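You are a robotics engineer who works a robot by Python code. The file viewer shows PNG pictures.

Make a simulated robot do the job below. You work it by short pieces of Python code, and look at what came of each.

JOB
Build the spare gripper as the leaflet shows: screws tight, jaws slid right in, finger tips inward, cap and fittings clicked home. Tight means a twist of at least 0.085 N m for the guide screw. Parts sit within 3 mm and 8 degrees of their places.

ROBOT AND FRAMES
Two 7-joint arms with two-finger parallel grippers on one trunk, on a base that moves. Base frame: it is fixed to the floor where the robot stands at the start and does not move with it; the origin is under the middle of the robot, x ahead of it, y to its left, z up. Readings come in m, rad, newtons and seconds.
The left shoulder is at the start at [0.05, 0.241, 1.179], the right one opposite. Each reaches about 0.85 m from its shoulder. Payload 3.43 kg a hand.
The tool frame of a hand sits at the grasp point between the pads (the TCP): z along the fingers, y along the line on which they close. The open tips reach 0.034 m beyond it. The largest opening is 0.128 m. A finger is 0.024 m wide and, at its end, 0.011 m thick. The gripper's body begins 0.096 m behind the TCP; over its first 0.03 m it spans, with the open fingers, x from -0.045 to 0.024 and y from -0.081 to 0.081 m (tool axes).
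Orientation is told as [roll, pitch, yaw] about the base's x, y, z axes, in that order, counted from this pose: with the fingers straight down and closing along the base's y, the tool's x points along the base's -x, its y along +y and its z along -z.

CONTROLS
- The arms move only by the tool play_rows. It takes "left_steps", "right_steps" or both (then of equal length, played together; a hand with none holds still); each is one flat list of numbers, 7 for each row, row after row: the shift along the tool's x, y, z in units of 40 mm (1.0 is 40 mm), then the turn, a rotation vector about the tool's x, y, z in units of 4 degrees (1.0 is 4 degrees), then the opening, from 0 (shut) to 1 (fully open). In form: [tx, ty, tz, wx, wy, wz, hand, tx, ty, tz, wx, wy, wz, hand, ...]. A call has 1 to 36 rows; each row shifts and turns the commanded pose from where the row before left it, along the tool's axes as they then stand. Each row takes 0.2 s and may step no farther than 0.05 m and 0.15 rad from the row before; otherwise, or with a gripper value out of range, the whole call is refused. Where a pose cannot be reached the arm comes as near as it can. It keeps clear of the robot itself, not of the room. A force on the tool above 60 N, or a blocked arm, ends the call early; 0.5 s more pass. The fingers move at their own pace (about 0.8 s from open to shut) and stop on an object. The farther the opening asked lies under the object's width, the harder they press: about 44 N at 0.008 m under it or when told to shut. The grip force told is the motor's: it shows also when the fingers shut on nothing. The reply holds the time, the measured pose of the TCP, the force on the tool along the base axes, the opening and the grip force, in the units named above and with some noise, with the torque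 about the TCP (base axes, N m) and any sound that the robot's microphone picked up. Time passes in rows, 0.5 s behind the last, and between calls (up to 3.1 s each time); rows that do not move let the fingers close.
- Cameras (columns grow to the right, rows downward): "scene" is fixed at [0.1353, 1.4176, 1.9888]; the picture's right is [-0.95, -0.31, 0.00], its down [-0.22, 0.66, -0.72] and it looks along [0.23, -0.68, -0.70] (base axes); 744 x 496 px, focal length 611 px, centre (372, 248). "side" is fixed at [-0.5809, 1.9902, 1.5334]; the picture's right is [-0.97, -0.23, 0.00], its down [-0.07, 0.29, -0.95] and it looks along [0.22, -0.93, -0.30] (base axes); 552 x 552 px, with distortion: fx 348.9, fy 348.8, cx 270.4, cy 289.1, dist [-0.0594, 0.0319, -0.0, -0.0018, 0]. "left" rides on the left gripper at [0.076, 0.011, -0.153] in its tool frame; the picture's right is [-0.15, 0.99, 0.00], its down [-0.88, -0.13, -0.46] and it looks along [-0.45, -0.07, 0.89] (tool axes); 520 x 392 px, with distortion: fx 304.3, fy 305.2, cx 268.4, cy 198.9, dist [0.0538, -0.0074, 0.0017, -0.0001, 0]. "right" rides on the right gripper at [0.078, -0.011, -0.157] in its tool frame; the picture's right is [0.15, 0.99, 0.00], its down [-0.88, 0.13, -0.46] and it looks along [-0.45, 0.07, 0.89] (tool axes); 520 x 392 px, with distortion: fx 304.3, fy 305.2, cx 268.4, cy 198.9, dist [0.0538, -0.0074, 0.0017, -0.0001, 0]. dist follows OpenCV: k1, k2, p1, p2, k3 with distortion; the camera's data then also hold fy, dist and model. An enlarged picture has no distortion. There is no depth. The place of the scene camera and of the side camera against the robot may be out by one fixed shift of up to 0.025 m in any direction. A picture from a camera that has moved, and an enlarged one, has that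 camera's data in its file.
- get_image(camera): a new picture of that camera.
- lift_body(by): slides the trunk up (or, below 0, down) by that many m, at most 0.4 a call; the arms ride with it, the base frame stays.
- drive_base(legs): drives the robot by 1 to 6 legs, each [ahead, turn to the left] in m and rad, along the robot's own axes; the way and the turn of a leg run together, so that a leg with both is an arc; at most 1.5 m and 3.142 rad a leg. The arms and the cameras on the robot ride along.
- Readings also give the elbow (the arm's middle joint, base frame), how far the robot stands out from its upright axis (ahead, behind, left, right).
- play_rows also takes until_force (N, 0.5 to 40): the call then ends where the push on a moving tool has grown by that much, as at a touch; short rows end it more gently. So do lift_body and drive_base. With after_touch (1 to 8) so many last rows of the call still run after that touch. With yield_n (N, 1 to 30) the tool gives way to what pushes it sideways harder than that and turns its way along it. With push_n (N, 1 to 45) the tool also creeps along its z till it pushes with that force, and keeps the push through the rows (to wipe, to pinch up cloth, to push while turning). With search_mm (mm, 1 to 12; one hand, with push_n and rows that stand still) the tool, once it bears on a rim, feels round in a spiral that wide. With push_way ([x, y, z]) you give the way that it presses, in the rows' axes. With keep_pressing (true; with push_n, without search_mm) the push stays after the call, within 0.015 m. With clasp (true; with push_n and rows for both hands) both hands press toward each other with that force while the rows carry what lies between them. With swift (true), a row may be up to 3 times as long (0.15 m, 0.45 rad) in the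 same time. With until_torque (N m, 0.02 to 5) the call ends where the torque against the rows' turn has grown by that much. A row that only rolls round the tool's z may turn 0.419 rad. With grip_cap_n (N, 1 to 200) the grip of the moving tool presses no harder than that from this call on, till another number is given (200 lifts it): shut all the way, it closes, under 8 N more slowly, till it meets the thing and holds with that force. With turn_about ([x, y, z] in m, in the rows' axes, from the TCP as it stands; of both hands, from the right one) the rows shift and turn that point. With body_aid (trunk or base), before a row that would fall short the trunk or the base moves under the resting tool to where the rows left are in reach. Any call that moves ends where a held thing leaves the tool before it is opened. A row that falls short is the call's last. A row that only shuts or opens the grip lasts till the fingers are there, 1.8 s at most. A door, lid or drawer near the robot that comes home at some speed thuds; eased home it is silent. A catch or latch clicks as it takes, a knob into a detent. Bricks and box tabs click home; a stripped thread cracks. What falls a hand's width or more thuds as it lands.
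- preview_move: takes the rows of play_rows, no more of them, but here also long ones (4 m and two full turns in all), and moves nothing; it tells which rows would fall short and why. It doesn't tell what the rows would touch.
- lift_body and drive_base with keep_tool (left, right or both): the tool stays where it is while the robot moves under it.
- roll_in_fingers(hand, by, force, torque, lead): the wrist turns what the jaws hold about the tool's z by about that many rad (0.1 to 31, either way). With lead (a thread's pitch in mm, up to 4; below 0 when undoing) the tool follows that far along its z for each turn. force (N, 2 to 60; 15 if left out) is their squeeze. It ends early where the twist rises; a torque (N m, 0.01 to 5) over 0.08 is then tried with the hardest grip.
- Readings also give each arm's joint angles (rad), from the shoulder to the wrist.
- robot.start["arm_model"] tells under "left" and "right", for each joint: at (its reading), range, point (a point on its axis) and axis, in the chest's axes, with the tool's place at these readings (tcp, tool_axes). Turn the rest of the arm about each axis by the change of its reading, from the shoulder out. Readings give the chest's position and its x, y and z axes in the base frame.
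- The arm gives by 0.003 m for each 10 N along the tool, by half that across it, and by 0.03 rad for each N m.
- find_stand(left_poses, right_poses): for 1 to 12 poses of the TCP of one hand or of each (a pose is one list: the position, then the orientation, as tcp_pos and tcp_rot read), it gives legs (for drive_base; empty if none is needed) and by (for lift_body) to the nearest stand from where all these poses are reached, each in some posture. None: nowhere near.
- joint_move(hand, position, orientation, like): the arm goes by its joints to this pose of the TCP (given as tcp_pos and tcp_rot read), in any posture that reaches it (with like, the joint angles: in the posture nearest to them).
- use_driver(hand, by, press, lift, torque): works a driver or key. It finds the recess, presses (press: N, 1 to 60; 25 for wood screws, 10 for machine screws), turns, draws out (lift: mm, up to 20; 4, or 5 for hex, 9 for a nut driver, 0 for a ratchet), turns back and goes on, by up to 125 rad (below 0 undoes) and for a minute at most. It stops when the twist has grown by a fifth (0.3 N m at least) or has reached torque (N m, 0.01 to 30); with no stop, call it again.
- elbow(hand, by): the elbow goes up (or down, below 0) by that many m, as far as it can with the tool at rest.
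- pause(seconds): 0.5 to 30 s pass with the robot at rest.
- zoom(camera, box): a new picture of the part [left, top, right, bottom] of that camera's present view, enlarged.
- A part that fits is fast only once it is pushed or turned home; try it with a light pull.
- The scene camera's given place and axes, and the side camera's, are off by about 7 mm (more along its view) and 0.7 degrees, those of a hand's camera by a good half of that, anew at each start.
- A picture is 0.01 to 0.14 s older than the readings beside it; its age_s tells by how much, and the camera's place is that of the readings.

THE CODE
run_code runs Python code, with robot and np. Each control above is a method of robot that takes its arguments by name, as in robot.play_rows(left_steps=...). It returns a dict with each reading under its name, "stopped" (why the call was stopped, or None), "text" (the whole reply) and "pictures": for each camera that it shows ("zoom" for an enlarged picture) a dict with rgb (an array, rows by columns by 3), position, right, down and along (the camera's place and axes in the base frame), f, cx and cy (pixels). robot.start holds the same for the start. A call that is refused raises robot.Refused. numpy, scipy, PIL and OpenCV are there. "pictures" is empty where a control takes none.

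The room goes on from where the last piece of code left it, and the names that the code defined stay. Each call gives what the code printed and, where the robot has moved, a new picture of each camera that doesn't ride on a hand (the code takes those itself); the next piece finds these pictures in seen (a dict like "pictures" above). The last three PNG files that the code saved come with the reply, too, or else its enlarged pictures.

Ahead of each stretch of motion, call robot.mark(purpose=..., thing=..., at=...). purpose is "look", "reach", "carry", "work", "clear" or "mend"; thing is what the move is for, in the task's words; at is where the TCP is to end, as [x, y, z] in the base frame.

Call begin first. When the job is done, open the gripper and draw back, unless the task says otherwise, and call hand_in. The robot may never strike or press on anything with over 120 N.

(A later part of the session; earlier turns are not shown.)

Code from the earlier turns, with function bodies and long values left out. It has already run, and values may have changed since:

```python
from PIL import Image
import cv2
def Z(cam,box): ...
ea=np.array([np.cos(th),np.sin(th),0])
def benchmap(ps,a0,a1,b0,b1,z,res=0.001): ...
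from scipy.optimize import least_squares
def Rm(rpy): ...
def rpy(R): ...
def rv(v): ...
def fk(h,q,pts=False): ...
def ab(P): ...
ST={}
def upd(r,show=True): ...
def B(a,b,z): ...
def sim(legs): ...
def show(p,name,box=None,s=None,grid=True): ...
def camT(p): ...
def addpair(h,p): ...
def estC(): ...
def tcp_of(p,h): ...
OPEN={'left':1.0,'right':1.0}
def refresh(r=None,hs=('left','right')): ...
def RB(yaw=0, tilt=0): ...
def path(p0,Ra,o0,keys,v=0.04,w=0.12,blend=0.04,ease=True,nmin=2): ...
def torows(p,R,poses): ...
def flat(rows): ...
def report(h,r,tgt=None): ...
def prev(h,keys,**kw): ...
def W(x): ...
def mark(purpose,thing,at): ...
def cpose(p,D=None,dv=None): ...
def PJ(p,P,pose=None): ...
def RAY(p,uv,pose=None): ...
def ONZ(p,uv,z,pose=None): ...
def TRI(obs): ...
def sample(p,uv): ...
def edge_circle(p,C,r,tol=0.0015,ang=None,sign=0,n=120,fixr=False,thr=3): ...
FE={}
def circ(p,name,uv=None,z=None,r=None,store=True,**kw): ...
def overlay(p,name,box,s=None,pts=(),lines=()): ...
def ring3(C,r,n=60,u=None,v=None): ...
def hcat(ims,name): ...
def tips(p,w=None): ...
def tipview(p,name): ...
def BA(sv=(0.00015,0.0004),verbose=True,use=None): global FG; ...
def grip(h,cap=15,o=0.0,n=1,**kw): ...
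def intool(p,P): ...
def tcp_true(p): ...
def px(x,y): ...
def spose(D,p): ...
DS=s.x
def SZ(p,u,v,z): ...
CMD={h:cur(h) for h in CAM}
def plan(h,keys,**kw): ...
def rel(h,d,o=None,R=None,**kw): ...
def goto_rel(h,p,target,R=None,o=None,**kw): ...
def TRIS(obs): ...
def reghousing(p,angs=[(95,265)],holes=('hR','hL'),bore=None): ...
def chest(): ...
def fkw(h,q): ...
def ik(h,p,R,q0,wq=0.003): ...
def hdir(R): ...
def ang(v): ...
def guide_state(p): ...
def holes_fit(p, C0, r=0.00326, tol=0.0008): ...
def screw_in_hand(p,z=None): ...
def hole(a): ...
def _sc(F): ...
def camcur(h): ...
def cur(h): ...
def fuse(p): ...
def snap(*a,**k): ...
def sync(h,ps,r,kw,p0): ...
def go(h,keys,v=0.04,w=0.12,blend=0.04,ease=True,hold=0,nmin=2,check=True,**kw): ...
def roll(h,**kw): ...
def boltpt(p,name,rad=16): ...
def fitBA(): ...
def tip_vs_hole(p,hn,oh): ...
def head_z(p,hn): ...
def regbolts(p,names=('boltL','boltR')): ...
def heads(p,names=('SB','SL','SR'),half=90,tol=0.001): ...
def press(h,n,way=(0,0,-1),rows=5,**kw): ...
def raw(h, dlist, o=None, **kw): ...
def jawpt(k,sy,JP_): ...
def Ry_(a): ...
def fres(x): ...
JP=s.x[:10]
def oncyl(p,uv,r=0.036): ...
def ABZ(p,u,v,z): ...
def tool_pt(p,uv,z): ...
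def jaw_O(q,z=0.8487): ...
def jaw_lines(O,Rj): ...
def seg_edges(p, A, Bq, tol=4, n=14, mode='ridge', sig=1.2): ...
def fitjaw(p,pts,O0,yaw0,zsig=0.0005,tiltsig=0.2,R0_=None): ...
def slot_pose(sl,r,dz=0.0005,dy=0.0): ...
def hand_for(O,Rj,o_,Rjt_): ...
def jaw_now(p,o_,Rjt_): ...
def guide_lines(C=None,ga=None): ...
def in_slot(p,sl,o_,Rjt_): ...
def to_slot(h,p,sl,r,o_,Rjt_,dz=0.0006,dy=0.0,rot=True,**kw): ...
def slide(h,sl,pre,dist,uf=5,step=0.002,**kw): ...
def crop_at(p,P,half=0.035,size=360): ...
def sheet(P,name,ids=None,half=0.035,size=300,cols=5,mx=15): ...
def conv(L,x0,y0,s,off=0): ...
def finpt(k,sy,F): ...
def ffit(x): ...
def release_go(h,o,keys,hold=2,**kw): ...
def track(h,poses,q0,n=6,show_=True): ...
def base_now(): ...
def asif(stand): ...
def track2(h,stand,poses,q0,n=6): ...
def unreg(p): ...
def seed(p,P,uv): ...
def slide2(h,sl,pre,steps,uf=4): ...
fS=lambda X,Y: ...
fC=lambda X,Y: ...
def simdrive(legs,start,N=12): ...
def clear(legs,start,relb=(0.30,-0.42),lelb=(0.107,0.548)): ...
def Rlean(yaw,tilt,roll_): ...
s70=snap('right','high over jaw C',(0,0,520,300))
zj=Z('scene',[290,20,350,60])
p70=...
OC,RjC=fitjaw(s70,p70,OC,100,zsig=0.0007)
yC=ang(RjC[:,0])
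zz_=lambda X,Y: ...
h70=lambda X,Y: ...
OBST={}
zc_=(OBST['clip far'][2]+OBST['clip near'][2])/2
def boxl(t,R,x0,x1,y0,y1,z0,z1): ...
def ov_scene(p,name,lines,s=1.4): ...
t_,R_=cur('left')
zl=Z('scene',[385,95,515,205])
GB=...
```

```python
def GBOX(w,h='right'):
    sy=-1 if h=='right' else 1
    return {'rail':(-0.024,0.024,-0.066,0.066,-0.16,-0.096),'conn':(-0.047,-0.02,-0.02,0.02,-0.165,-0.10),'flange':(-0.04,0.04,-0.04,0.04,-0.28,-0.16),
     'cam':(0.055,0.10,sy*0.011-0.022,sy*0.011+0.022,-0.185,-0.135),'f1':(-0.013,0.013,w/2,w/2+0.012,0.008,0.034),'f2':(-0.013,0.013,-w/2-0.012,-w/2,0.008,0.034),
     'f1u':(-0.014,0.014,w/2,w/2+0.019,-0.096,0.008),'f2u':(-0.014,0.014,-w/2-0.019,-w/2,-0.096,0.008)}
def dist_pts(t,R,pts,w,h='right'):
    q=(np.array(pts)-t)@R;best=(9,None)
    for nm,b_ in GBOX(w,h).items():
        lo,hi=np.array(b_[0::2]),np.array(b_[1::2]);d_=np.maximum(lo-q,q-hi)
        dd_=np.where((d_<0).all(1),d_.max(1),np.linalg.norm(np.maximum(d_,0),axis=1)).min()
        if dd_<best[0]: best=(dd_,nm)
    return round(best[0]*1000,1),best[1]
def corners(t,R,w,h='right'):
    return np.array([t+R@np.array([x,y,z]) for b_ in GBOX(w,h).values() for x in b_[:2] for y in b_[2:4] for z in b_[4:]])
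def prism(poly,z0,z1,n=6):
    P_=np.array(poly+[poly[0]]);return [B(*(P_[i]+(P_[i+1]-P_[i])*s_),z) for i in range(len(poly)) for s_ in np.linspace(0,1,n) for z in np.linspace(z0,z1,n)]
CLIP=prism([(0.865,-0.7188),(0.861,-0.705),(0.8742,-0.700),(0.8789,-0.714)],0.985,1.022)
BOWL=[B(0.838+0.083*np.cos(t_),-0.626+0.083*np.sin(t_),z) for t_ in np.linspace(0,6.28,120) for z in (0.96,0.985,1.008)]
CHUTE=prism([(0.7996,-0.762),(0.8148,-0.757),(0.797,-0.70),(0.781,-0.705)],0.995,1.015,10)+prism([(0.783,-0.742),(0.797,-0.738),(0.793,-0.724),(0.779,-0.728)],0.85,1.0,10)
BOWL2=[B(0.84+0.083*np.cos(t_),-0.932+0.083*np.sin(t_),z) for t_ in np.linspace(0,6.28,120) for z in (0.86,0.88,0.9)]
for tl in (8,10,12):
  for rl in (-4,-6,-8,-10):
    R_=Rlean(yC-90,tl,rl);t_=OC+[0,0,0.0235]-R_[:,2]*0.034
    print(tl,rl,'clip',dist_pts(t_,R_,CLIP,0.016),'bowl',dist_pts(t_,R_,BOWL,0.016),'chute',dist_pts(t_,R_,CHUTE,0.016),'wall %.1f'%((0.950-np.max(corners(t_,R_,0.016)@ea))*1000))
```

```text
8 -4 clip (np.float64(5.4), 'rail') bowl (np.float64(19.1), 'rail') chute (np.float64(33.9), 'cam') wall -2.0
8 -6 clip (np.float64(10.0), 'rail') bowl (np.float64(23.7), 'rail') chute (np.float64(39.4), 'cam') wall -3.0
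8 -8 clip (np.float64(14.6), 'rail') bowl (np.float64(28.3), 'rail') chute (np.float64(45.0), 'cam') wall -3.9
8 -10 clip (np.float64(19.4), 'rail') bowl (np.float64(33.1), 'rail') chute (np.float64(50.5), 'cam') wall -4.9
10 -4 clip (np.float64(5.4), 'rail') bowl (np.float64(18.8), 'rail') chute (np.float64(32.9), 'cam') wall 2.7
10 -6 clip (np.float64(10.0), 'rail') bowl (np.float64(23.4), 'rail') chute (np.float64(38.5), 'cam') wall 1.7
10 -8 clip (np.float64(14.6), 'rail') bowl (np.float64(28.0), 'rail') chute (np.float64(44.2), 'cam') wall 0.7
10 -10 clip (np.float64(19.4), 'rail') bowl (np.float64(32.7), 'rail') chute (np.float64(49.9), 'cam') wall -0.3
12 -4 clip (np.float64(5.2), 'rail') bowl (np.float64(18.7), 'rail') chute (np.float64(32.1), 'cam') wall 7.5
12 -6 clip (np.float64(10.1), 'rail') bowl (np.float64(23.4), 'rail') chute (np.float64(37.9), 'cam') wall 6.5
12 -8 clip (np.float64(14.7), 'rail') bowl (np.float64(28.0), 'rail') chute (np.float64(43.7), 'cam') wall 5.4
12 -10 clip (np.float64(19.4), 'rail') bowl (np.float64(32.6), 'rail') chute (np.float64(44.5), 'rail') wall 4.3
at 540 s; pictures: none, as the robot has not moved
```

```python
RC_=Rlean(yC-90,15,-5);tgC_=OC+[0,0,0.0233]-RC_[:,2]*0.034
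print('clip',dist_pts(tgC_,RC_,CLIP,0.016),'bowl',dist_pts(tgC_,RC_,BOWL,0.016),'chute',dist_pts(tgC_,RC_,CHUTE,0.016),'wall %.1f'%((0.950-np.max(corners(tgC_,RC_,0.016)@ea))*1000))
o_=RB(yC-90,15).T@np.array([0,0,-0.0233])+[0,0,0.034];Rr=RB(yC-90,15).T@RjC
a1=hand_for(*slot_pose(180,0.06),o_,Rr);a2=hand_for(*slot_pose(180,0.029),o_,Rr)
track('right',[(tgC_,RC_),(B(0.8,-0.7,1.12),RB(40,10)),(B(0.65,-0.35,1.1),RB(160,10)),a1,a2],ST['right_joint angles'])
hov=tgC_-RC_[:,2]*0.034
r=go('right',[(hov-RC_[:,2]*0.05,RC_,W(0.017)),(hov,RC_)],v=0.025,hold=4)
s71=snap('right','over jaw C',(170,80,520,260))
overlay(s71,'a.png',(1150,550,1650,950),lines=jaw_lines(OC,RjC))
show(Z('scene',[280,0,360,80]),'b.png')
```

```text
clip (np.float64(7.5), 'rail') bowl (np.float64(21.2), 'rail') chute (np.float64(34.5), 'cam') wall 14.2
[ 1.28  1.29 -1.31  0.81  1.69 -1.28 -0.33] e 0.0000 elbow [ 0.5598 -0.7529  1.1539] wrist [ 0.8548 -0.8072  1.1327]
[ 1.78  1.45 -1.23  1.4   1.57 -1.96 -0.36] e 0.0001 elbow [ 0.5175 -0.7838  1.197 ] wrist [ 0.7685 -0.7263  1.3523]
[ 1.69  0.82 -1.22  1.87  1.97 -1.91 -1.25] e 0.0000 elbow [ 0.6437 -0.6364  1.2133] wrist [ 0.6885 -0.364   1.3324]
[ 1.52 -0.06 -1.47  1.63  1.65 -1.91 -2.62] e 0.0000 elbow [ 0.6328 -0.3717  1.1649] wrist [ 0.5138 -0.0973  1.196 ]
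[ 1.53 -0.02 -1.47  1.57  1.63 -1.91 -2.72] e 0.0000 elbow [ 0.6382 -0.3821  1.1672] wrist [ 0.5449 -0.0977  1.196 ]
right t=542.5 at [ 0.9036 -0.7794  0.9375] err mm [ 0.7  1.4 -0.8] deg [ 0.29  0.07 -0.09] F [-0.6 -0.2 -0.7] T [-0.01 -0.03 -0.02] w 0.0171 g 0.0
   > right joints allow a turn about the tool's z of: [3.316, -2.618]
   > stops so far: 1
snap 71 right over jaw C 12.6s
at 543 s; pictures: scene, side, a.png, b.png
```

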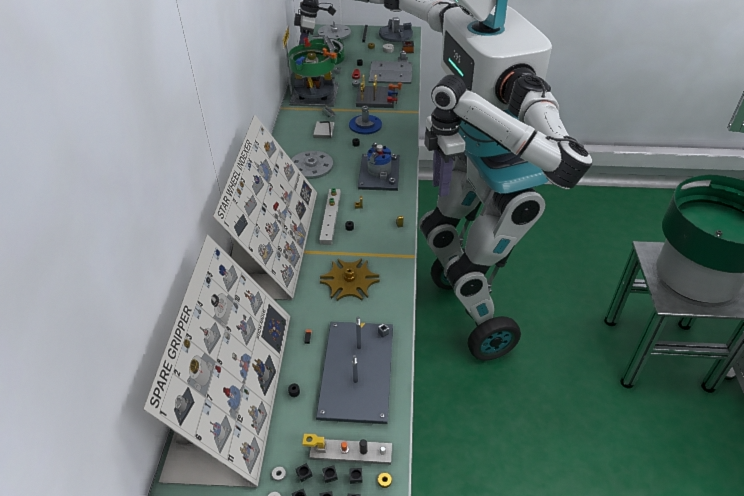

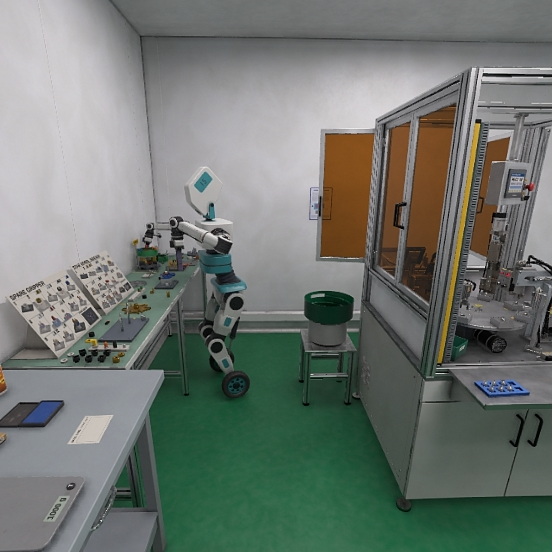

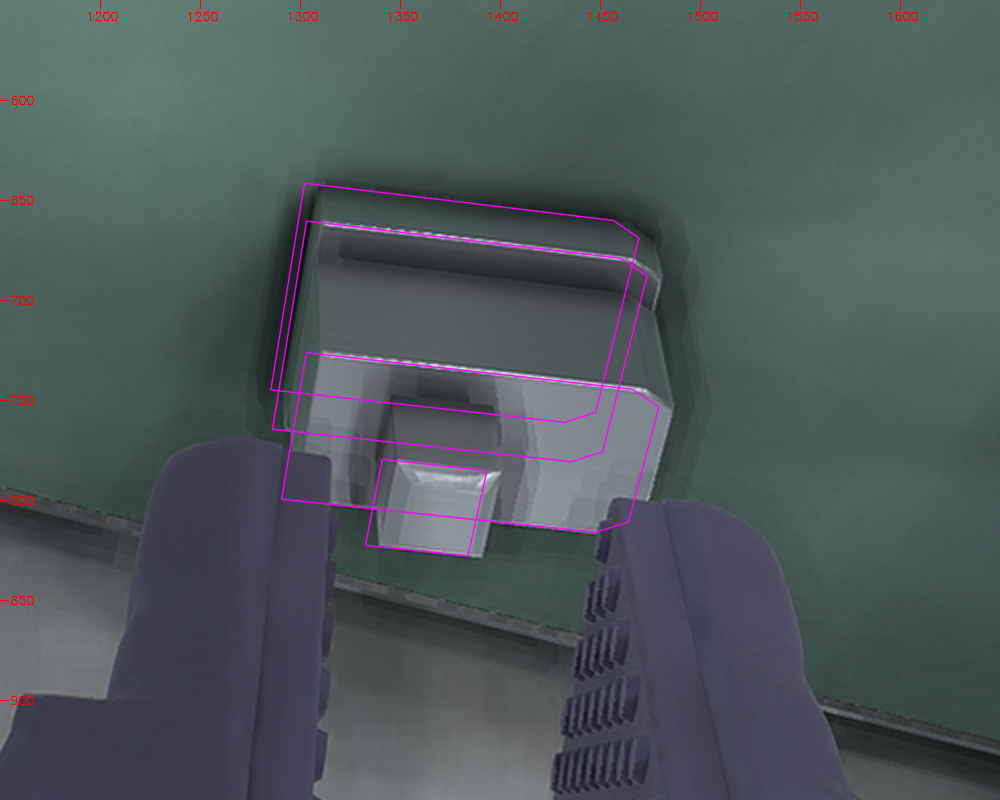

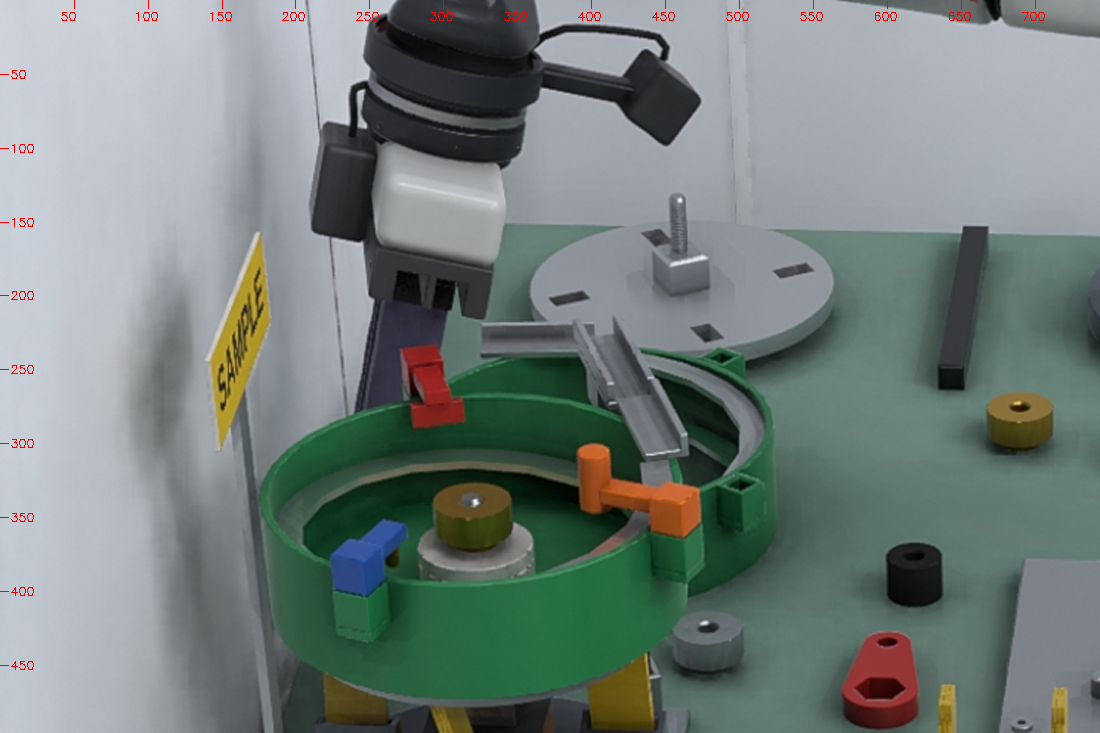

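```python
OC=OC+RjC[:,0]*0.00115;tgC_=OC+[0,0,0.0233]-RC_[:,2]*0.034
r=goto_rel('right',s71,tgC_+B(0.0002,0.0003,-0.0004),R=RC_,v=0.012,until_force=3,hold=1)
s72=snap('right','at jaw C',(200,110,340,210))
print('tcp vs target',np.round(ab(tcp_true(s72)[0]-tgC_)*1000,1))
overlay(s72,'a.png',(1200,660,1620,1000),lines=jaw_lines(OC,RjC))
show(s72,'b.png',(1270,700,1540,960))
```

```text
right t=544.5 at [ 0.9115 -0.7748  0.9057] err mm [ 0.9  1.3 -0.2] deg [ 0.03  0.02 -0.14] F [-0.5  0.9 -0.3] T [0.02 0.04 0.02] w 0.0171 g 0.0
   > right joints allow a turn about the tool's z of: [3.316, -2.618]
   > stops so far: 1
snap 72 right at jaw C 3.6s
tcp vs target [0.6 0.5 0.1]
at 544 s; pictures: scene, side, a.png, b.png
```

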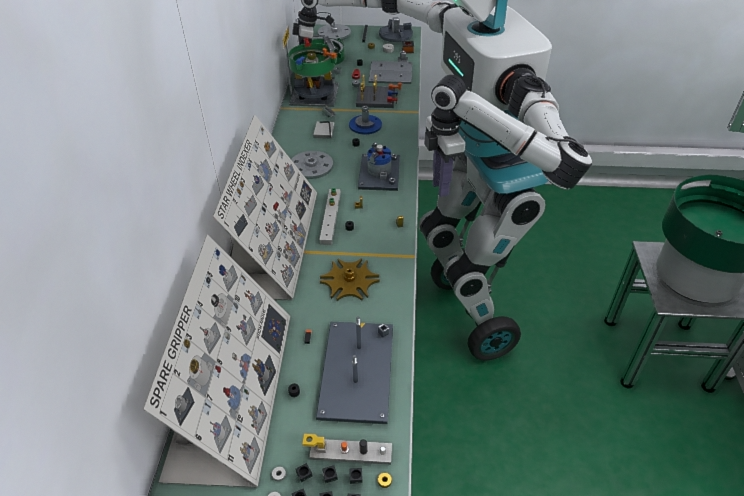

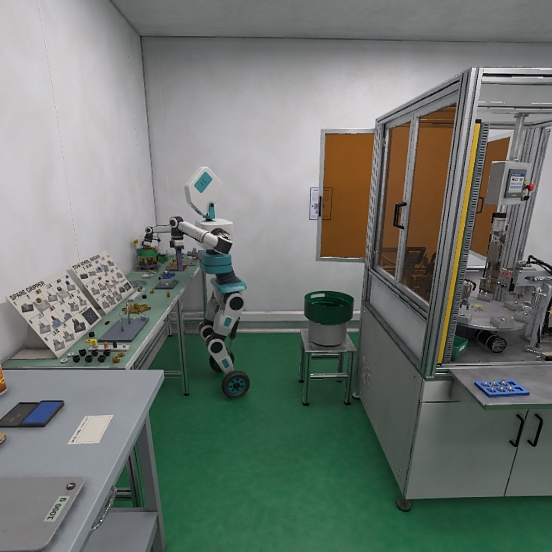

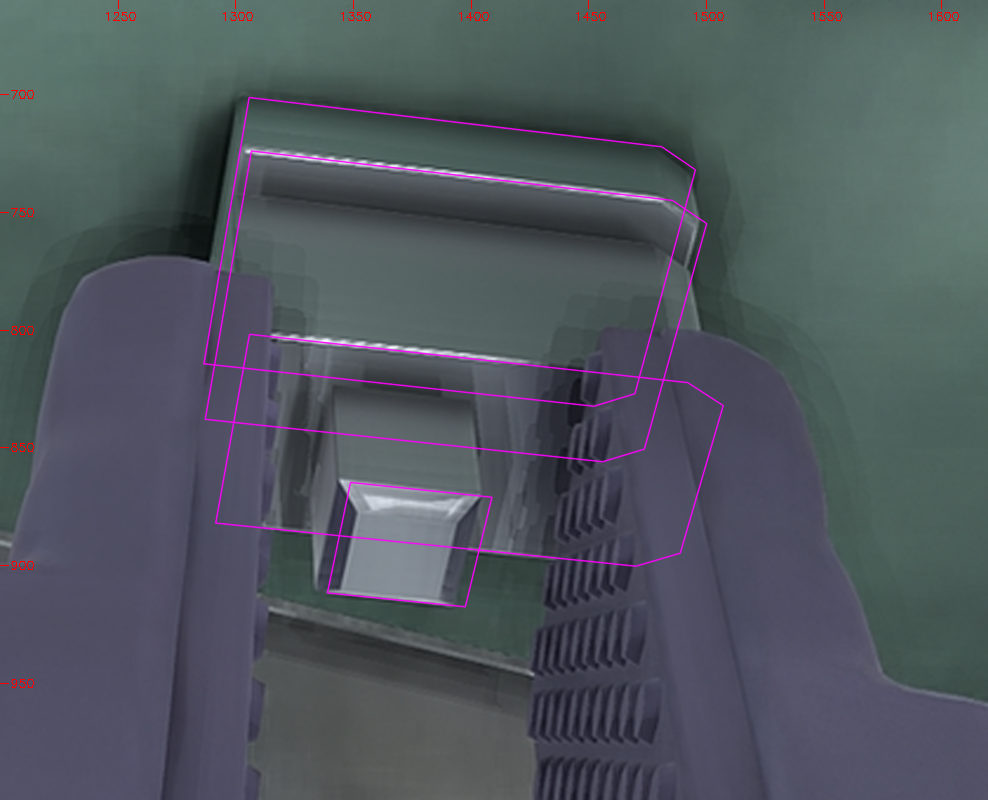

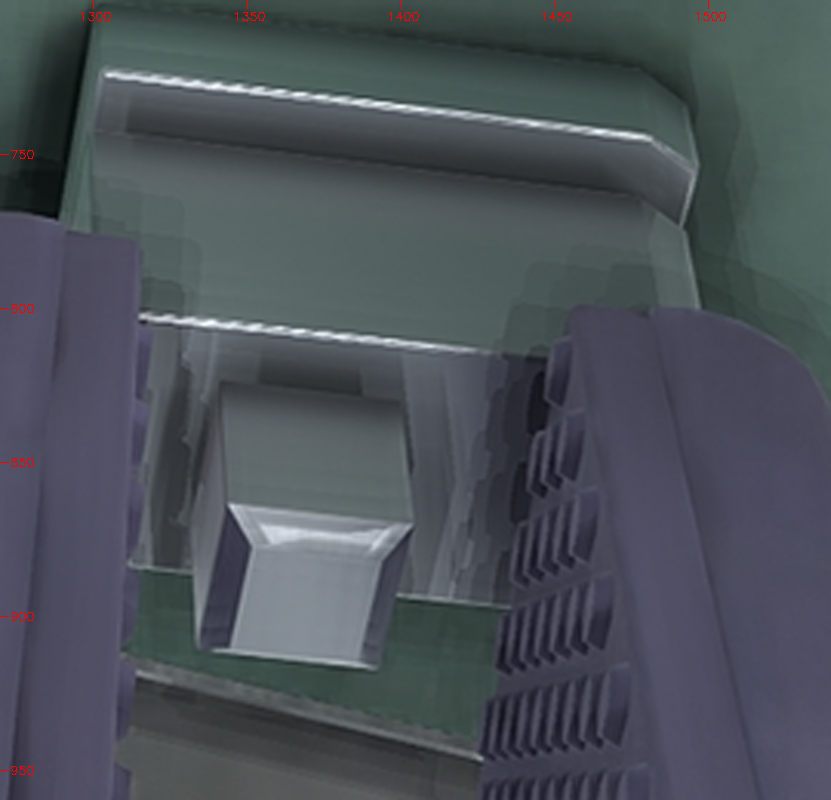

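```python
r=grip('right',cap=45,o=0.0)
s73=snap('right','jaw C gripped',(200,110,340,210))
assert 0.005<ST['right_gripper_width']<0.009
p0,Rc=CMD['right']
mark('carry','jaw',a1[0])
r=go('right',[(p0-Rc[:,2]*0.05,Rc),(p0-Rc[:,2]*0.11+B(-0.005,-0.012,0),Rc)],v=0.03,hold=0)
s74=snap('right','jaw C lifted',(200,110,340,210))
hcat([show(s73,None,(1270,690,1540,950)),show(s74,None,(1270,690,1540,950))],'a.png')
```

```text
right t=545.2 at [ 0.9113 -0.7751  0.9061] F [-0.3 -0.7  1.2] T [-0.04  0.03  0.01] w 0.0070 g 44.2
   > right joints allow a turn about the tool's z of: [3.316, -2.618]
   > stops so far: 1
snap 73 right jaw C gripped 3.8s
right t=546.9 at [ 0.8786 -0.8019  1.0114] err mm [-0.8  0.1 -0.3] deg [-0.03  0.06 -0.04] F [-0.4 -0.6 -0.9] T [-0.01  0.01 -0.03] w 0.0070 g 43.9
   > right joints allow a turn about the tool's z of: [3.316, -2.618]
   > stops so far: 1
snap 74 right jaw C lifted 3.0s
at 547 s; pictures: scene, side, a.png
```

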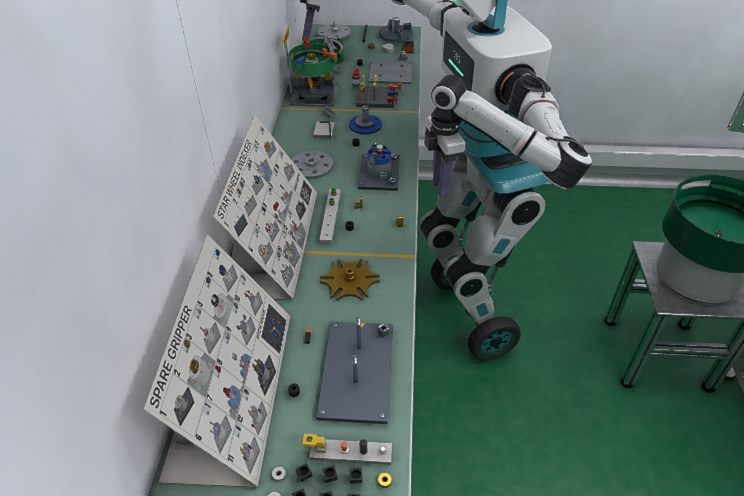

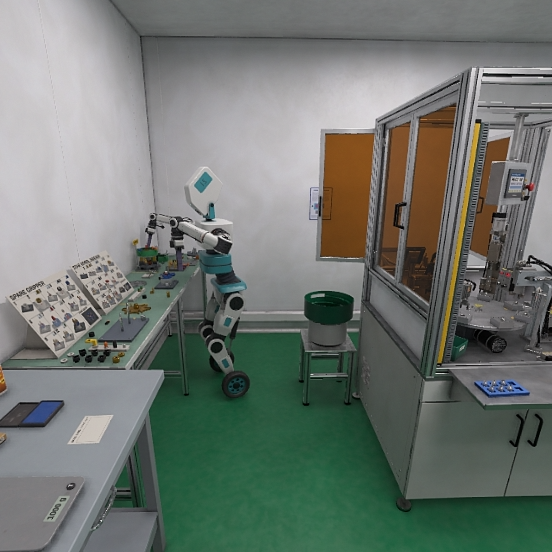

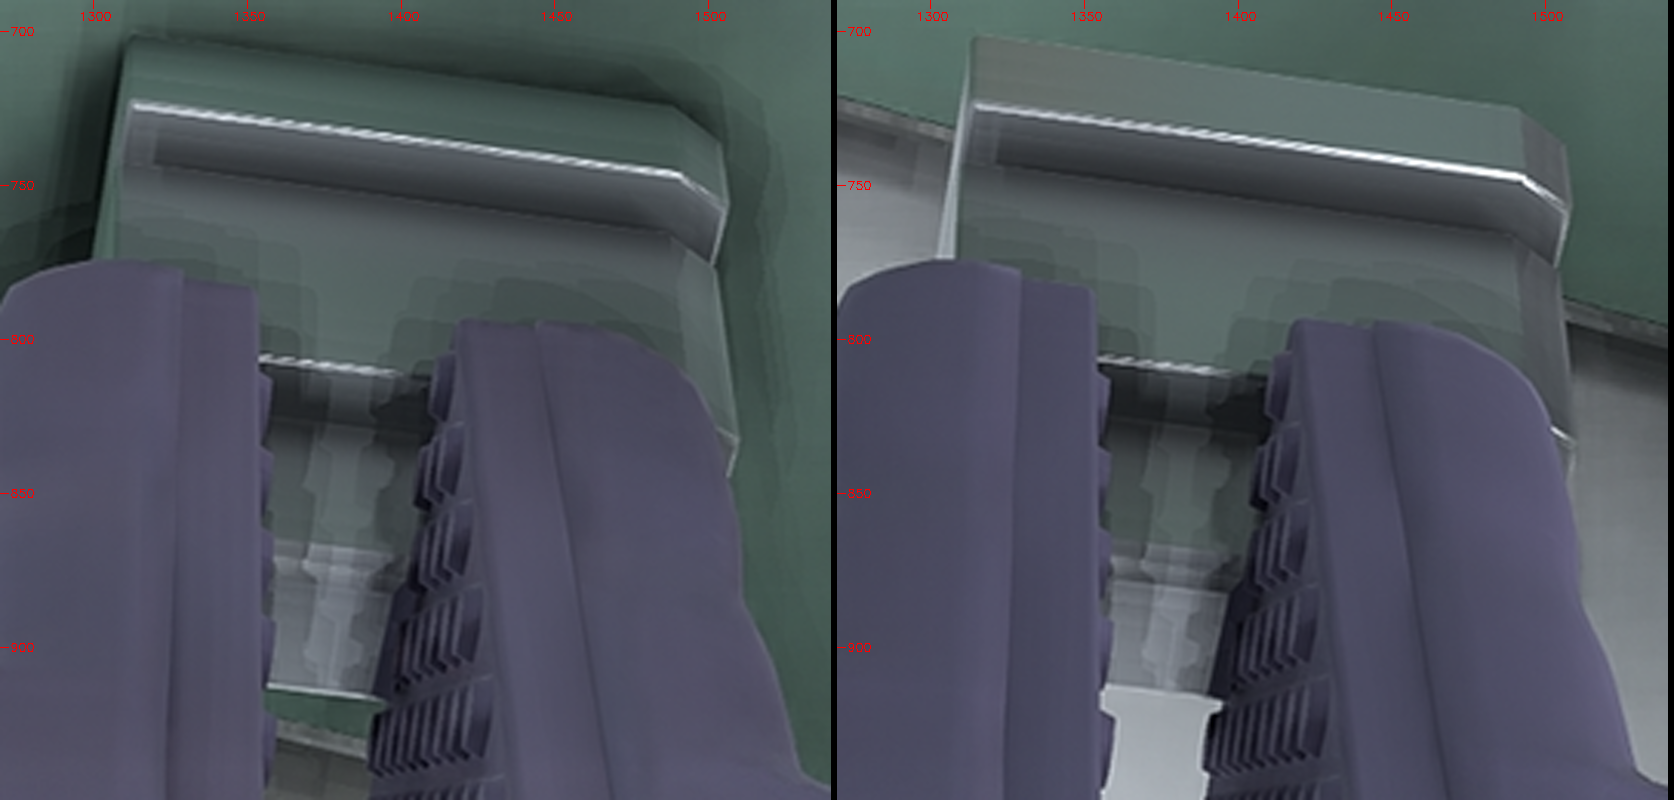

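```python
p72=[('fo',1,1303.5,723.5),('fc',1,1481,744.5),('fn',1,1496.5,755),('so',1,1344,863),('sn',1,1404,870),('so',-1,1334.5,910.5),('sn',-1,1393,917)]
O72,R72=fitjaw(s72,p72,np.r_[OC[:2],0.8495],yC,zsig=0.0006)
# in-hand fit: tail edge stays on the bench (s73 frame), pitch free
t73,Rt73=tcp_true(s73);t72,Rt72=tcp_true(s72)
tail72=Rt72.T@(O72+R72@[JP[0],0,0]-t72);print('tail in tool before',np.round(tail72*1000,2),'hand rose',np.round(Rt72.T@(t73-t72)*1000,2))
p74=conv([('fb',1,972,37),('fo',1,974,105),('fc',1,1524,178),('fn',1,1566,210),('bn',1,1575,443)],1270,690,800/260,837)
t74,Rt74=tcp_true(s74);Rr0=RB(0,15).T@Ry_(90);up_=Rr0[:,2]
def res(x):
    o__=x[:3];R__=Rr0@rv(x[3:]);P_=lambda v:t74+Rt74@(o__+R__@np.array(v))
    e=[PJ(s74,P_(jawpt(k,sy,JP)))-(u,v) for k,sy,u,v in p74]
    def ln(A,Bq,X,Y):
        qa,qb=PJ(s74,P_(A)),PJ(s74,P_(Bq));q=np.array(conv([(0,0,X,Y)],1270,690,800/260,837)[0][2:]);d_=(qb-qa)/np.linalg.norm(qb-qa);return d_[0]*(q-qa)[1]-d_[1]*(q-qa)[0]
    l=[ln(jawpt('bo',1,JP),jawpt('bc',1,JP),1140,364),ln(jawpt('so',-1,JP),jawpt('sn',-1,JP),1160,695),ln(jawpt('so',1,JP),jawpt('sn',1,JP),1160,548)]
    return np.r_[np.ravel(e)/0.7,np.array(l)/0.7,((o__+R__@[JP[0],0,0])-tail72)@up_/0.0004,x[3]/np.radians(0.4),x[4]/np.radians(1.5),x[5]/np.radians(0.5),(o__+R__@[0,0,0.026])[1]/0.0002]
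s=least_squares(res,np.r_[o_,0,0,0],x_scale=1e-3);ojC=s.x[:3];RjC_=Rr0@rv(s.x[3:]);print(np.round(ojC*1000,2),np.round(np.degrees(s.x[3:]),2),np.round(s.fun,1))
O,Rj=slot_pose(180,0.061,0.0006);tp,Rh=hand_for(O,Rj,ojC,RjC_);print(ab(tp))
p0,Rc=CMD['right']
keys=[(B(0.855,-0.80,1.125),Rlean(18,11,-3)),(B(0.74,-0.50,1.125),RB(110,8)),(B(0.56,-0.27,1.05),RB(215,12)),(tp+Rj@[-0.012,0,0.04],Rh),(tp,Rh)]
rows,ps=plan('right',keys,w=0.135,blend=0.05);print(len(rows))
track('right',[(k_[0],k_[1]) for k_ in ps[2::4]+[ps[-1]]],ST['right_joint angles'],n=3)
for k_ in ps[:12]+ps[-10:]: print(ab(k_[0]+k_[1]@ojC),end=' ')
```

```text
O [ 0.9194 -0.7712  0.8492] yaw 99.88 tilt [-0.09 -0.08] res [-0.4 -0.4  0.6  0.3 -0.4 -0.3  0.3  0.6  0.2  0.2 -0.1  0.  -0.1 -0.4]
tail in tool before [  6.52 -12.34  55.95] hand rose [ 0.05 -0.25 -0.47]
[ 6.57 -0.69 56.51] [-0.15  1.61 -0.13] [ 0.6 -0.2 -1.9  0.1 -0.5 -0.1  1.3 -0.6  0.3  1.3 -0.7  0.3  0.8 -0.7 -0.4  1.1 -0.3  0.2]
[ 0.5116 -0.1588  0.9683]
43
[ 1.73  1.33 -1.21  0.85  1.39 -1.81 -0.4 ] e 0.0000 elbow [ 0.5479 -0.7616  1.2009] wrist [ 0.8184 -0.8278  1.3144]
[ 1.88  1.37 -1.32  1.13  1.52 -1.96 -0.54] e 0.0001 elbow [ 0.5373 -0.7686  1.2089] wrist [ 0.7992 -0.7646  1.3566]
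[ 1.94  1.38 -1.43  1.41  1.7  -1.96 -0.67] e 0.0000 elbow [ 0.5338 -0.7709  1.2105] wrist [ 0.7819 -0.6855  1.3573]
[ 1.92  1.3  -1.42  1.61  1.82 -1.95 -0.82] e 0.0000 elbow [ 0.5514 -0.7569  1.2168] wrist [ 0.7652 -0.5995  1.3581]
[ 1.89  1.18 -1.41  1.74  1.92 -1.93 -1.  ] e 0.0000 elbow [ 0.5776 -0.7316  1.2248] wrist [ 0.7439 -0.5161  1.3526]
[ 1.84  1.06 -1.39  1.87  1.99 -1.88 -1.23] e 0.0000 elbow [ 0.6022 -0.7026  1.2267] wrist [ 0.7143 -0.4449  1.3337]
[ 1.78  0.88 -1.38  1.94  2.02 -1.84 -1.45] e 0.0000 elbow [ 0.6325 -0.6537  1.2273] wrist [ 0.678  -0.3692  1.3136]
[ 1.73  0.64 -1.38  1.96  2.01 -1.82 -1.68] e 0.0000 elbow [ 0.6581 -0.5823  1.2247] wrist [ 0.6331 -0.2906  1.2934]
[ 1.69  0.36 -1.4   1.88  1.95 -1.84 -1.97] e 0.0000 elbow [ 0.6652 -0.495   1.2188] wrist [ 0.5829 -0.2108  1.2724]
[ 1.67  0.08 -1.44  1.74  1.85 -1.87 -2.34] e 0.0000 elbow [ 0.6473 -0.4092  1.2127] wrist [ 0.5282 -0.1355  1.2494]
[ 1.6  -0.06 -1.55  1.65  1.71 -1.83 -2.61] e 0.0000 elbow [ 0.632  -0.3711  1.1896] wrist [ 0.5058 -0.0982  1.1963]
[ 1.6  -0.06 -1.55  1.65  1.71 -1.83 -2.61] e 0.0000 elbow [ 0.632  -0.3711  1.1896] wrist [ 0.5058 -0.0982  1.1963]
[ 0.8836 -0.7965  0.9676] [ 0.8775 -0.7964  0.9917] [ 0.8683 -0.7961  1.0278] [ 0.8578 -0.7862  1.0544] [ 0.8479 -0.7683  1.0658] [ 0.8391 -0.7479  1.0683] [ 0.8308 -0.7269  1.0683] [ 0.8225 -0.706   1.0683] [ 0.8142 -0.6851  1.0682] [ 0.8058 -0.6643  1.0682] [ 0.7976 -0.6435  1.0682] [ 0.7893 -0.6227  1.0682] [ 0.5536 -0.2665  0.9905] [ 0.5449 -0.2528  0.9853] [ 0.5371 -0.2392  0.9801] [ 0.53   -0.2257  0.9748] [ 0.5229 -0.2122  0.9694] [ 0.5161 -0.1985  0.9639] [ 0.5099 -0.1848  0.9566] [ 0.5053 -0.1714  0.9449] [ 0.5086 -0.1669  0.9248] [ 0.5124 -0.167   0.912 ]
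at 547 s; pictures: none, as the robot has not moved
```

```python
def go_long(h,keys,hold=0,**kw):
    rows,ps=plan(h,keys,**kw);p0=CMD[h][0];rows+=[[0]*6+[rows[-1][6]]]*hold
    n=len(rows);parts=[rows] if n<=36 else [rows[:n//2-hold//2],rows[n//2-hold//2:]]
    for part in parts:
        tx=robot.preview_move(**{h+'_steps':flat(part)})['text'];assert tx.startswith('every row is in reach'),tx
        r=upd(robot.play_rows(**{h+'_steps':flat(part)}));OPEN[h]=part[-1][6]
        if r['stopped']: break
    refresh(r);report(h,r,ps[-1]);sync(h,ps,r,{},p0);return r
O,Rj=slot_pose(180,0.063,0.0006);tp,Rh=hand_for(O,Rj,ojC,RjC_)
keys=[(B(0.855,-0.80,1.125),Rlean(18,11,-3)),(B(0.74,-0.50,1.125),RB(110,8)),(B(0.56,-0.27,1.05),RB(215,12)),(tp+Rj@[-0.012,0,0.04],Rh),(tp,Rh)]
mark('carry','jaw',tp)
r=go_long('right',keys,w=0.14,v=0.045,blend=0.05,hold=5)
s75=snap('right','jaw C at slot',(150,60,440,240))
in_slot(s75,180,ojC,RjC_)
On,Rn_=jaw_now(s75,ojC,RjC_)
overlay(s75,'a.png',(1250,560,1950,1100),lines=jaw_lines(On,Rn_)+guide_lines()+[ring3(FE[n][:3],FE[n][3]) for n in ('SB','SL','SR')])
```

```text
right t=556.8 at [ 0.511  -0.1582  0.9654] err mm [ 1.4  0.6 -2.9] deg [-0.07  0.    0.23] F [ 0.1  1.1 -1.5] T [0.01 0.01 0.  ] w 0.0069 g 43.8
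   > right joints allow a turn about the tool's z of: [4.887, -0.349]
   > stops so far: 1
snap 75 right jaw C at slot 8.6s
jaw in slot frame mm [-61.6    0.52  -2.33] nose [-43.72   0.59  -2.33] rot deg [-0.07  0.    0.24]
at 557 s; pictures: scene, side, a.png
```

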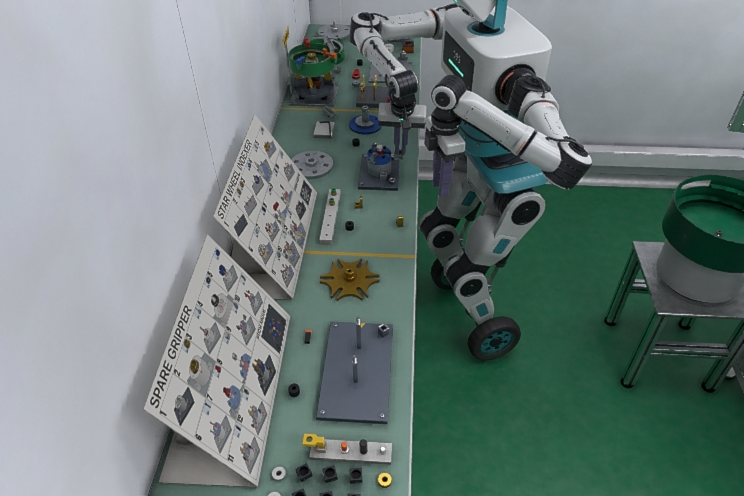

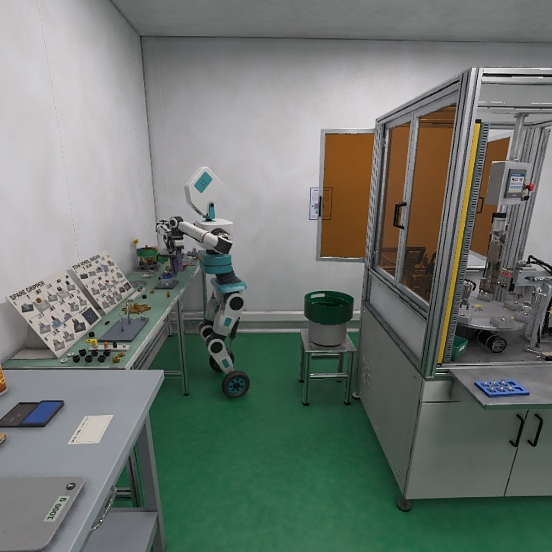

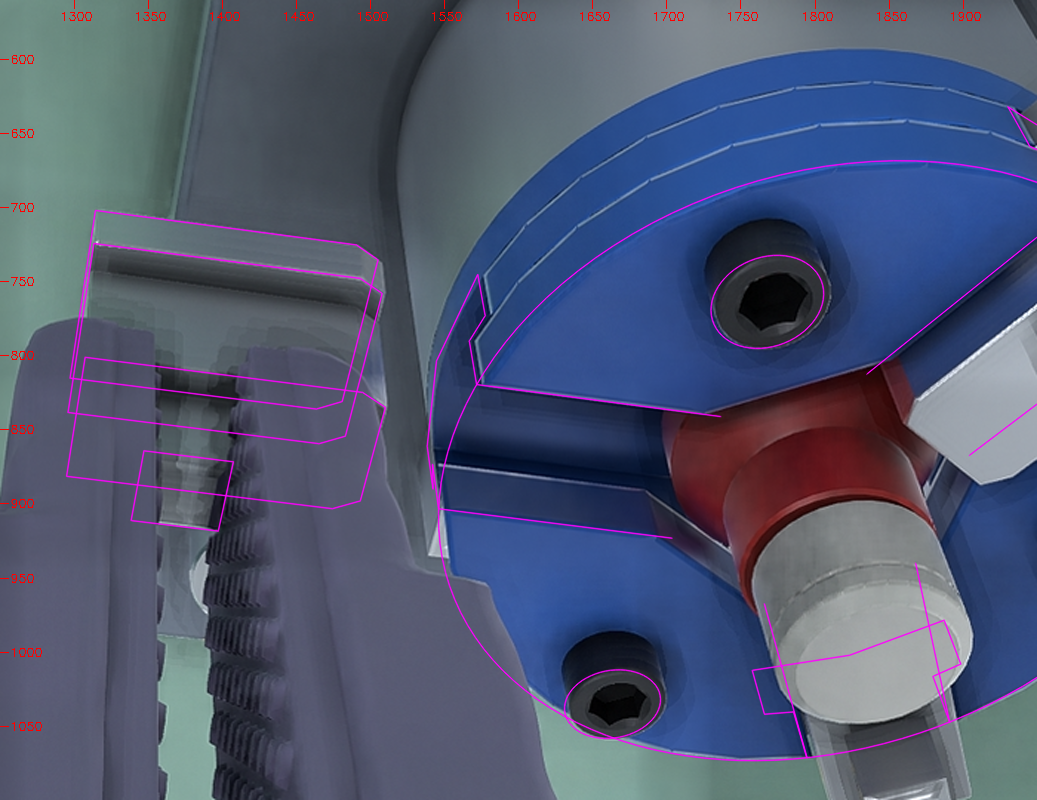

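```python
def reg(p,names):
    heads(p,names,tol=0.0012);BA(sv=(0.0006,0.0006),verbose=False)
reg(s75,('SL','SR'));q,w=in_slot(s75,180,ojC,RjC_)
r=to_slot('right',s75,180,0.0558,ojC,RjC_,dz=0.0001,dy=0.0001,v=0.003,hold=3)
s76=snap('right','jaw C at mouth',(150,60,440,240))
reg(s76,('SL','SR'));in_slot(s76,180,ojC,RjC_)
On,Rn_=jaw_now(s76,ojC,RjC_)
overlay(s76,'a.png',(1400,680,1720,980),lines=jaw_lines(On,Rn_)+guide_lines())
zk=Z('scene',[360,135,420,180]);ov_scene(zk,'b.png',jaw_lines(On,Rn_)+guide_lines());show(zk,'c.png',s=1.4)
```

```text
SL        s75 [ 0.56  -0.144  0.931] r 4.69 rms 0.02 n 60
SR        s75 [ 0.5599 -0.1924  0.9311] r 4.70 rms 0.04 n 59
cost 98.0 FG [ 0.73 11.75 33.88] tips rms 0.65
left [ -2.88  -0.08 -13.28   5.68  -1.26  -6.67] sd [0.25 0.36 0.42 1.34 1.05 0.69]
right [-2.84 -0.53  1.21 -1.63 -3.06 -0.64] sd [0.17 0.26 0.4  0.8  0.76 0.64]
jaw in slot frame mm [-61.82   0.26  -2.5 ] nose [-43.94   0.33  -2.5 ] rot deg [-0.07  0.    0.23]
right t=558.5 at [ 0.5154 -0.1595  0.968 ] err mm [-0.6 -0.6 -2.7] deg [-0.01 -0.03  0.18] F [-0.9 -0.6 -1. ] T [-0.02  0.01  0.02] w 0.0069 g 44.0
   > right joints allow a turn about the tool's z of: [5.061, -0.349]
   > stops so far: 1
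snap 76 right jaw C at mouth 9.4s
SL        s76 [ 0.5589 -0.1442  0.931 ] r 4.67 rms 0.02 n 60
SR        s76 [ 0.5587 -0.1925  0.931 ] r 4.67 rms 0.04 n 48
cost 99.3 FG [ 0.73 11.76 33.88] tips rms 0.66
left [ -2.89  -0.07 -13.31   5.68  -1.25  -6.65] sd [0.25 0.36 0.41 1.33 1.05 0.69]
right [-2.86 -0.55  1.15 -1.72 -3.04 -0.64] sd [0.17 0.26 0.39 0.79 0.75 0.63]
jaw in slot frame mm [-56.57  -0.43   0.59] nose [-38.69  -0.42   0.6 ] rot deg [ 0.04 -0.04  0.02]
at 559 s; pictures: scene, side, a.png, b.png, c.png
```

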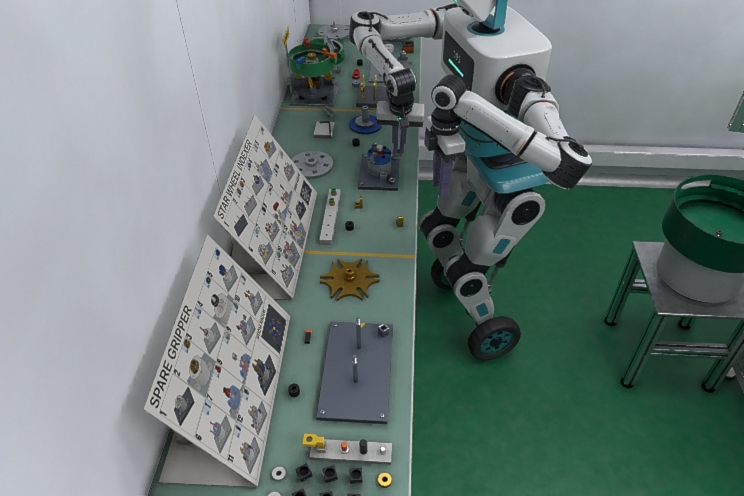

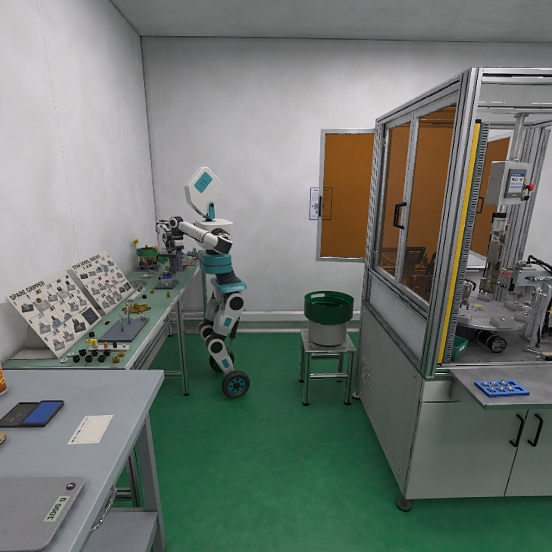

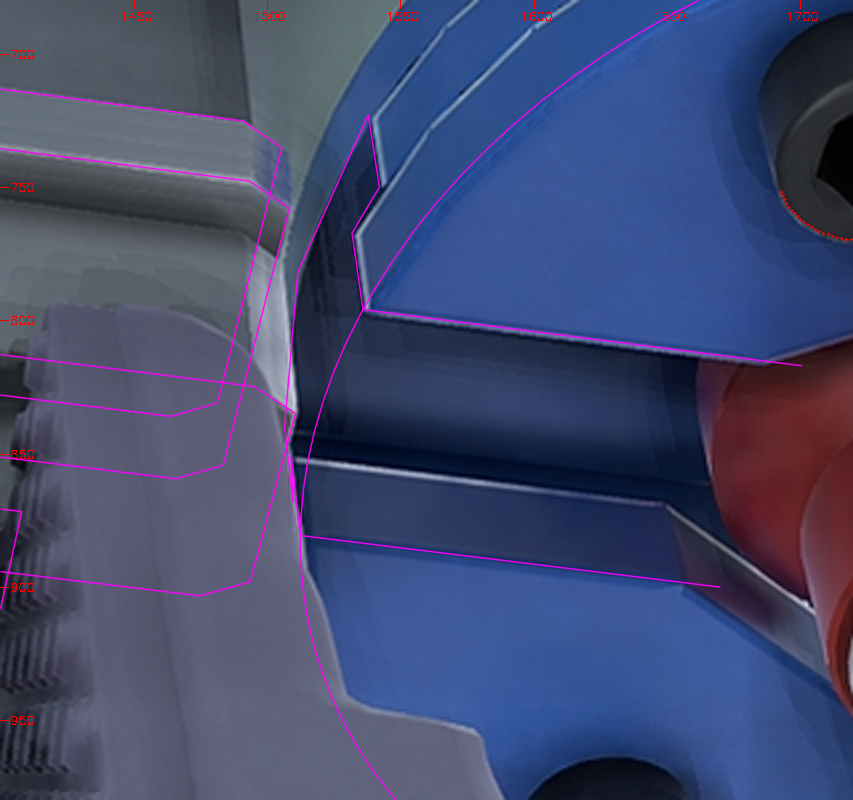

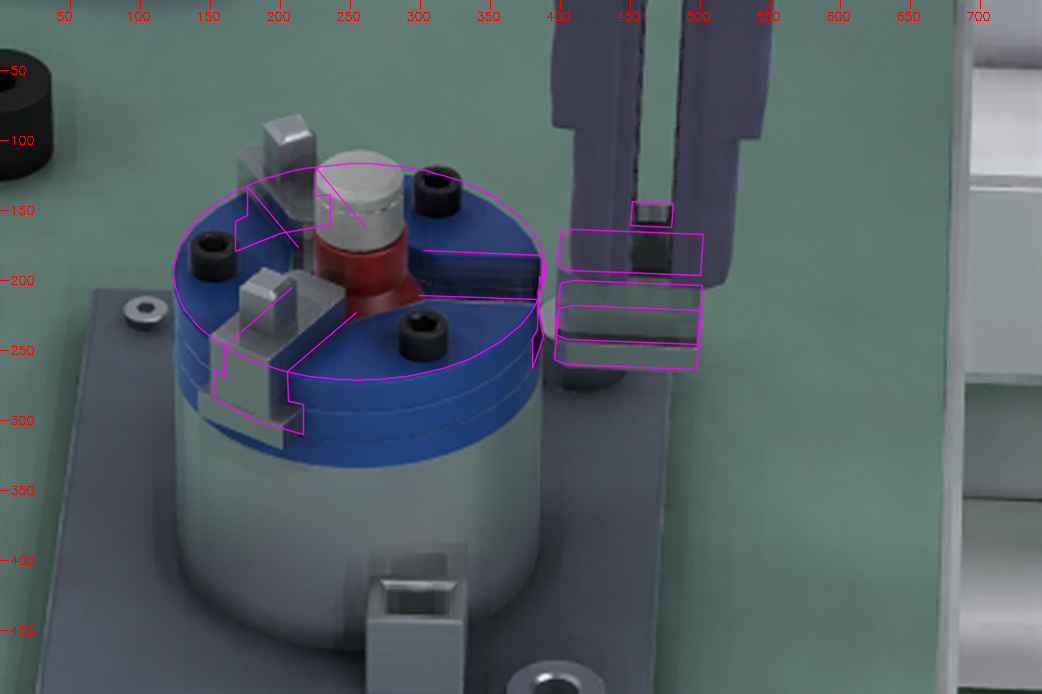

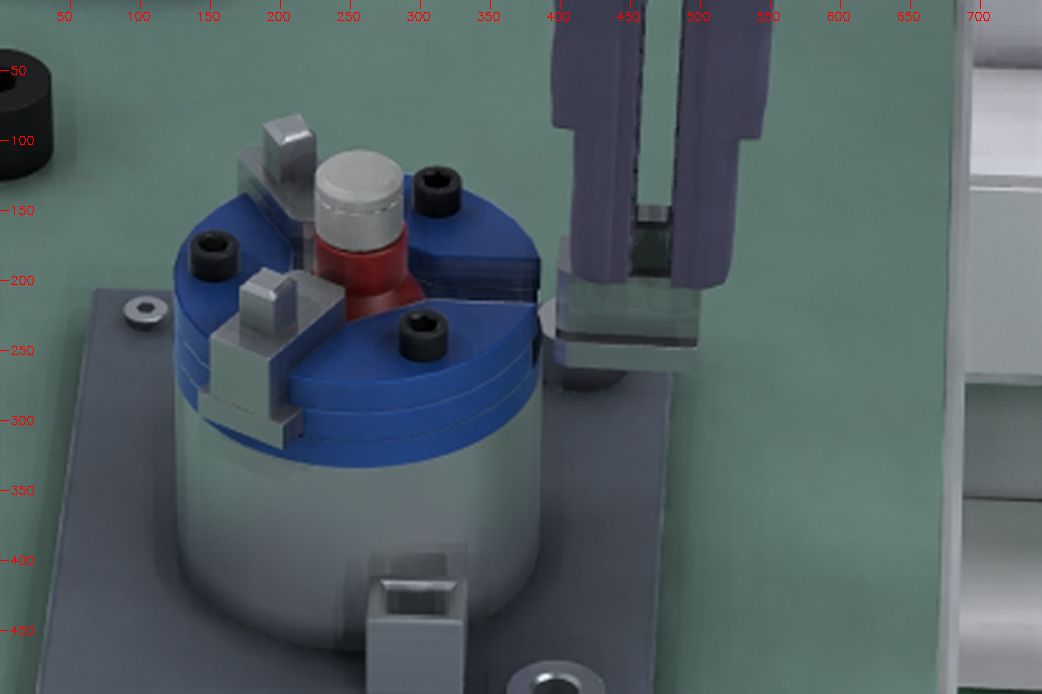

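```python
O,Rj=slot_pose(180,0.0305);tp,Rh=hand_for(O,Rj,ojC,RjC_)
mark('work','jaw',tp)
r=slide2('right',180,(0.8,0.3,-0.1),[1]*6+[3]*5+[1.5]*2+[0.7]*7,uf=3.5)
s77=snap('right','jaw C in',(150,60,440,240))
On,Rn_=jaw_now(s77,ojC,RjC_);in_slot(s77,180,ojC,RjC_)
overlay(s77,'a.png',(1200,560,1800,1050),lines=jaw_lines(On,Rn_)+guide_lines())
show(Z('scene',[355,135,415,180]),'c.png',s=1.4)
```

```text
right t=560.5 at [ 0.5201 -0.1595  0.9684] F [-0.5 -0.3 -0.4] T [ 0.    0.02 -0.01] w 0.0069 g 43.9
   > right joints allow a turn about the tool's z of: [5.411, -0.349]
   > stops so far: 1
   > stopped in row 7 (right hand): the force on the tool changed by as much as was asked; the commanded pose now lies on the row's line, as far along as the tool got
   STOPPED stopped in row 7 (right hand): the force on the tool changed by as much as was asked; the commanded pose now lies on the row's line, as far along as the tool got
moved mm [4.7 0.  0.4] mean force None
slot frame: moved [4.7 0.1 0.4] F [-0.5 -0.3 -0.4] T [ 0.    0.02 -0.01]
snap 77 right jaw C in 8.2s
jaw in slot frame mm [-52.89  -0.69   0.67] nose [-35.01  -0.64   0.55] rot deg [-0.07  0.4   0.18]
at 560 s; pictures: scene, side, a.png, c.png
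```

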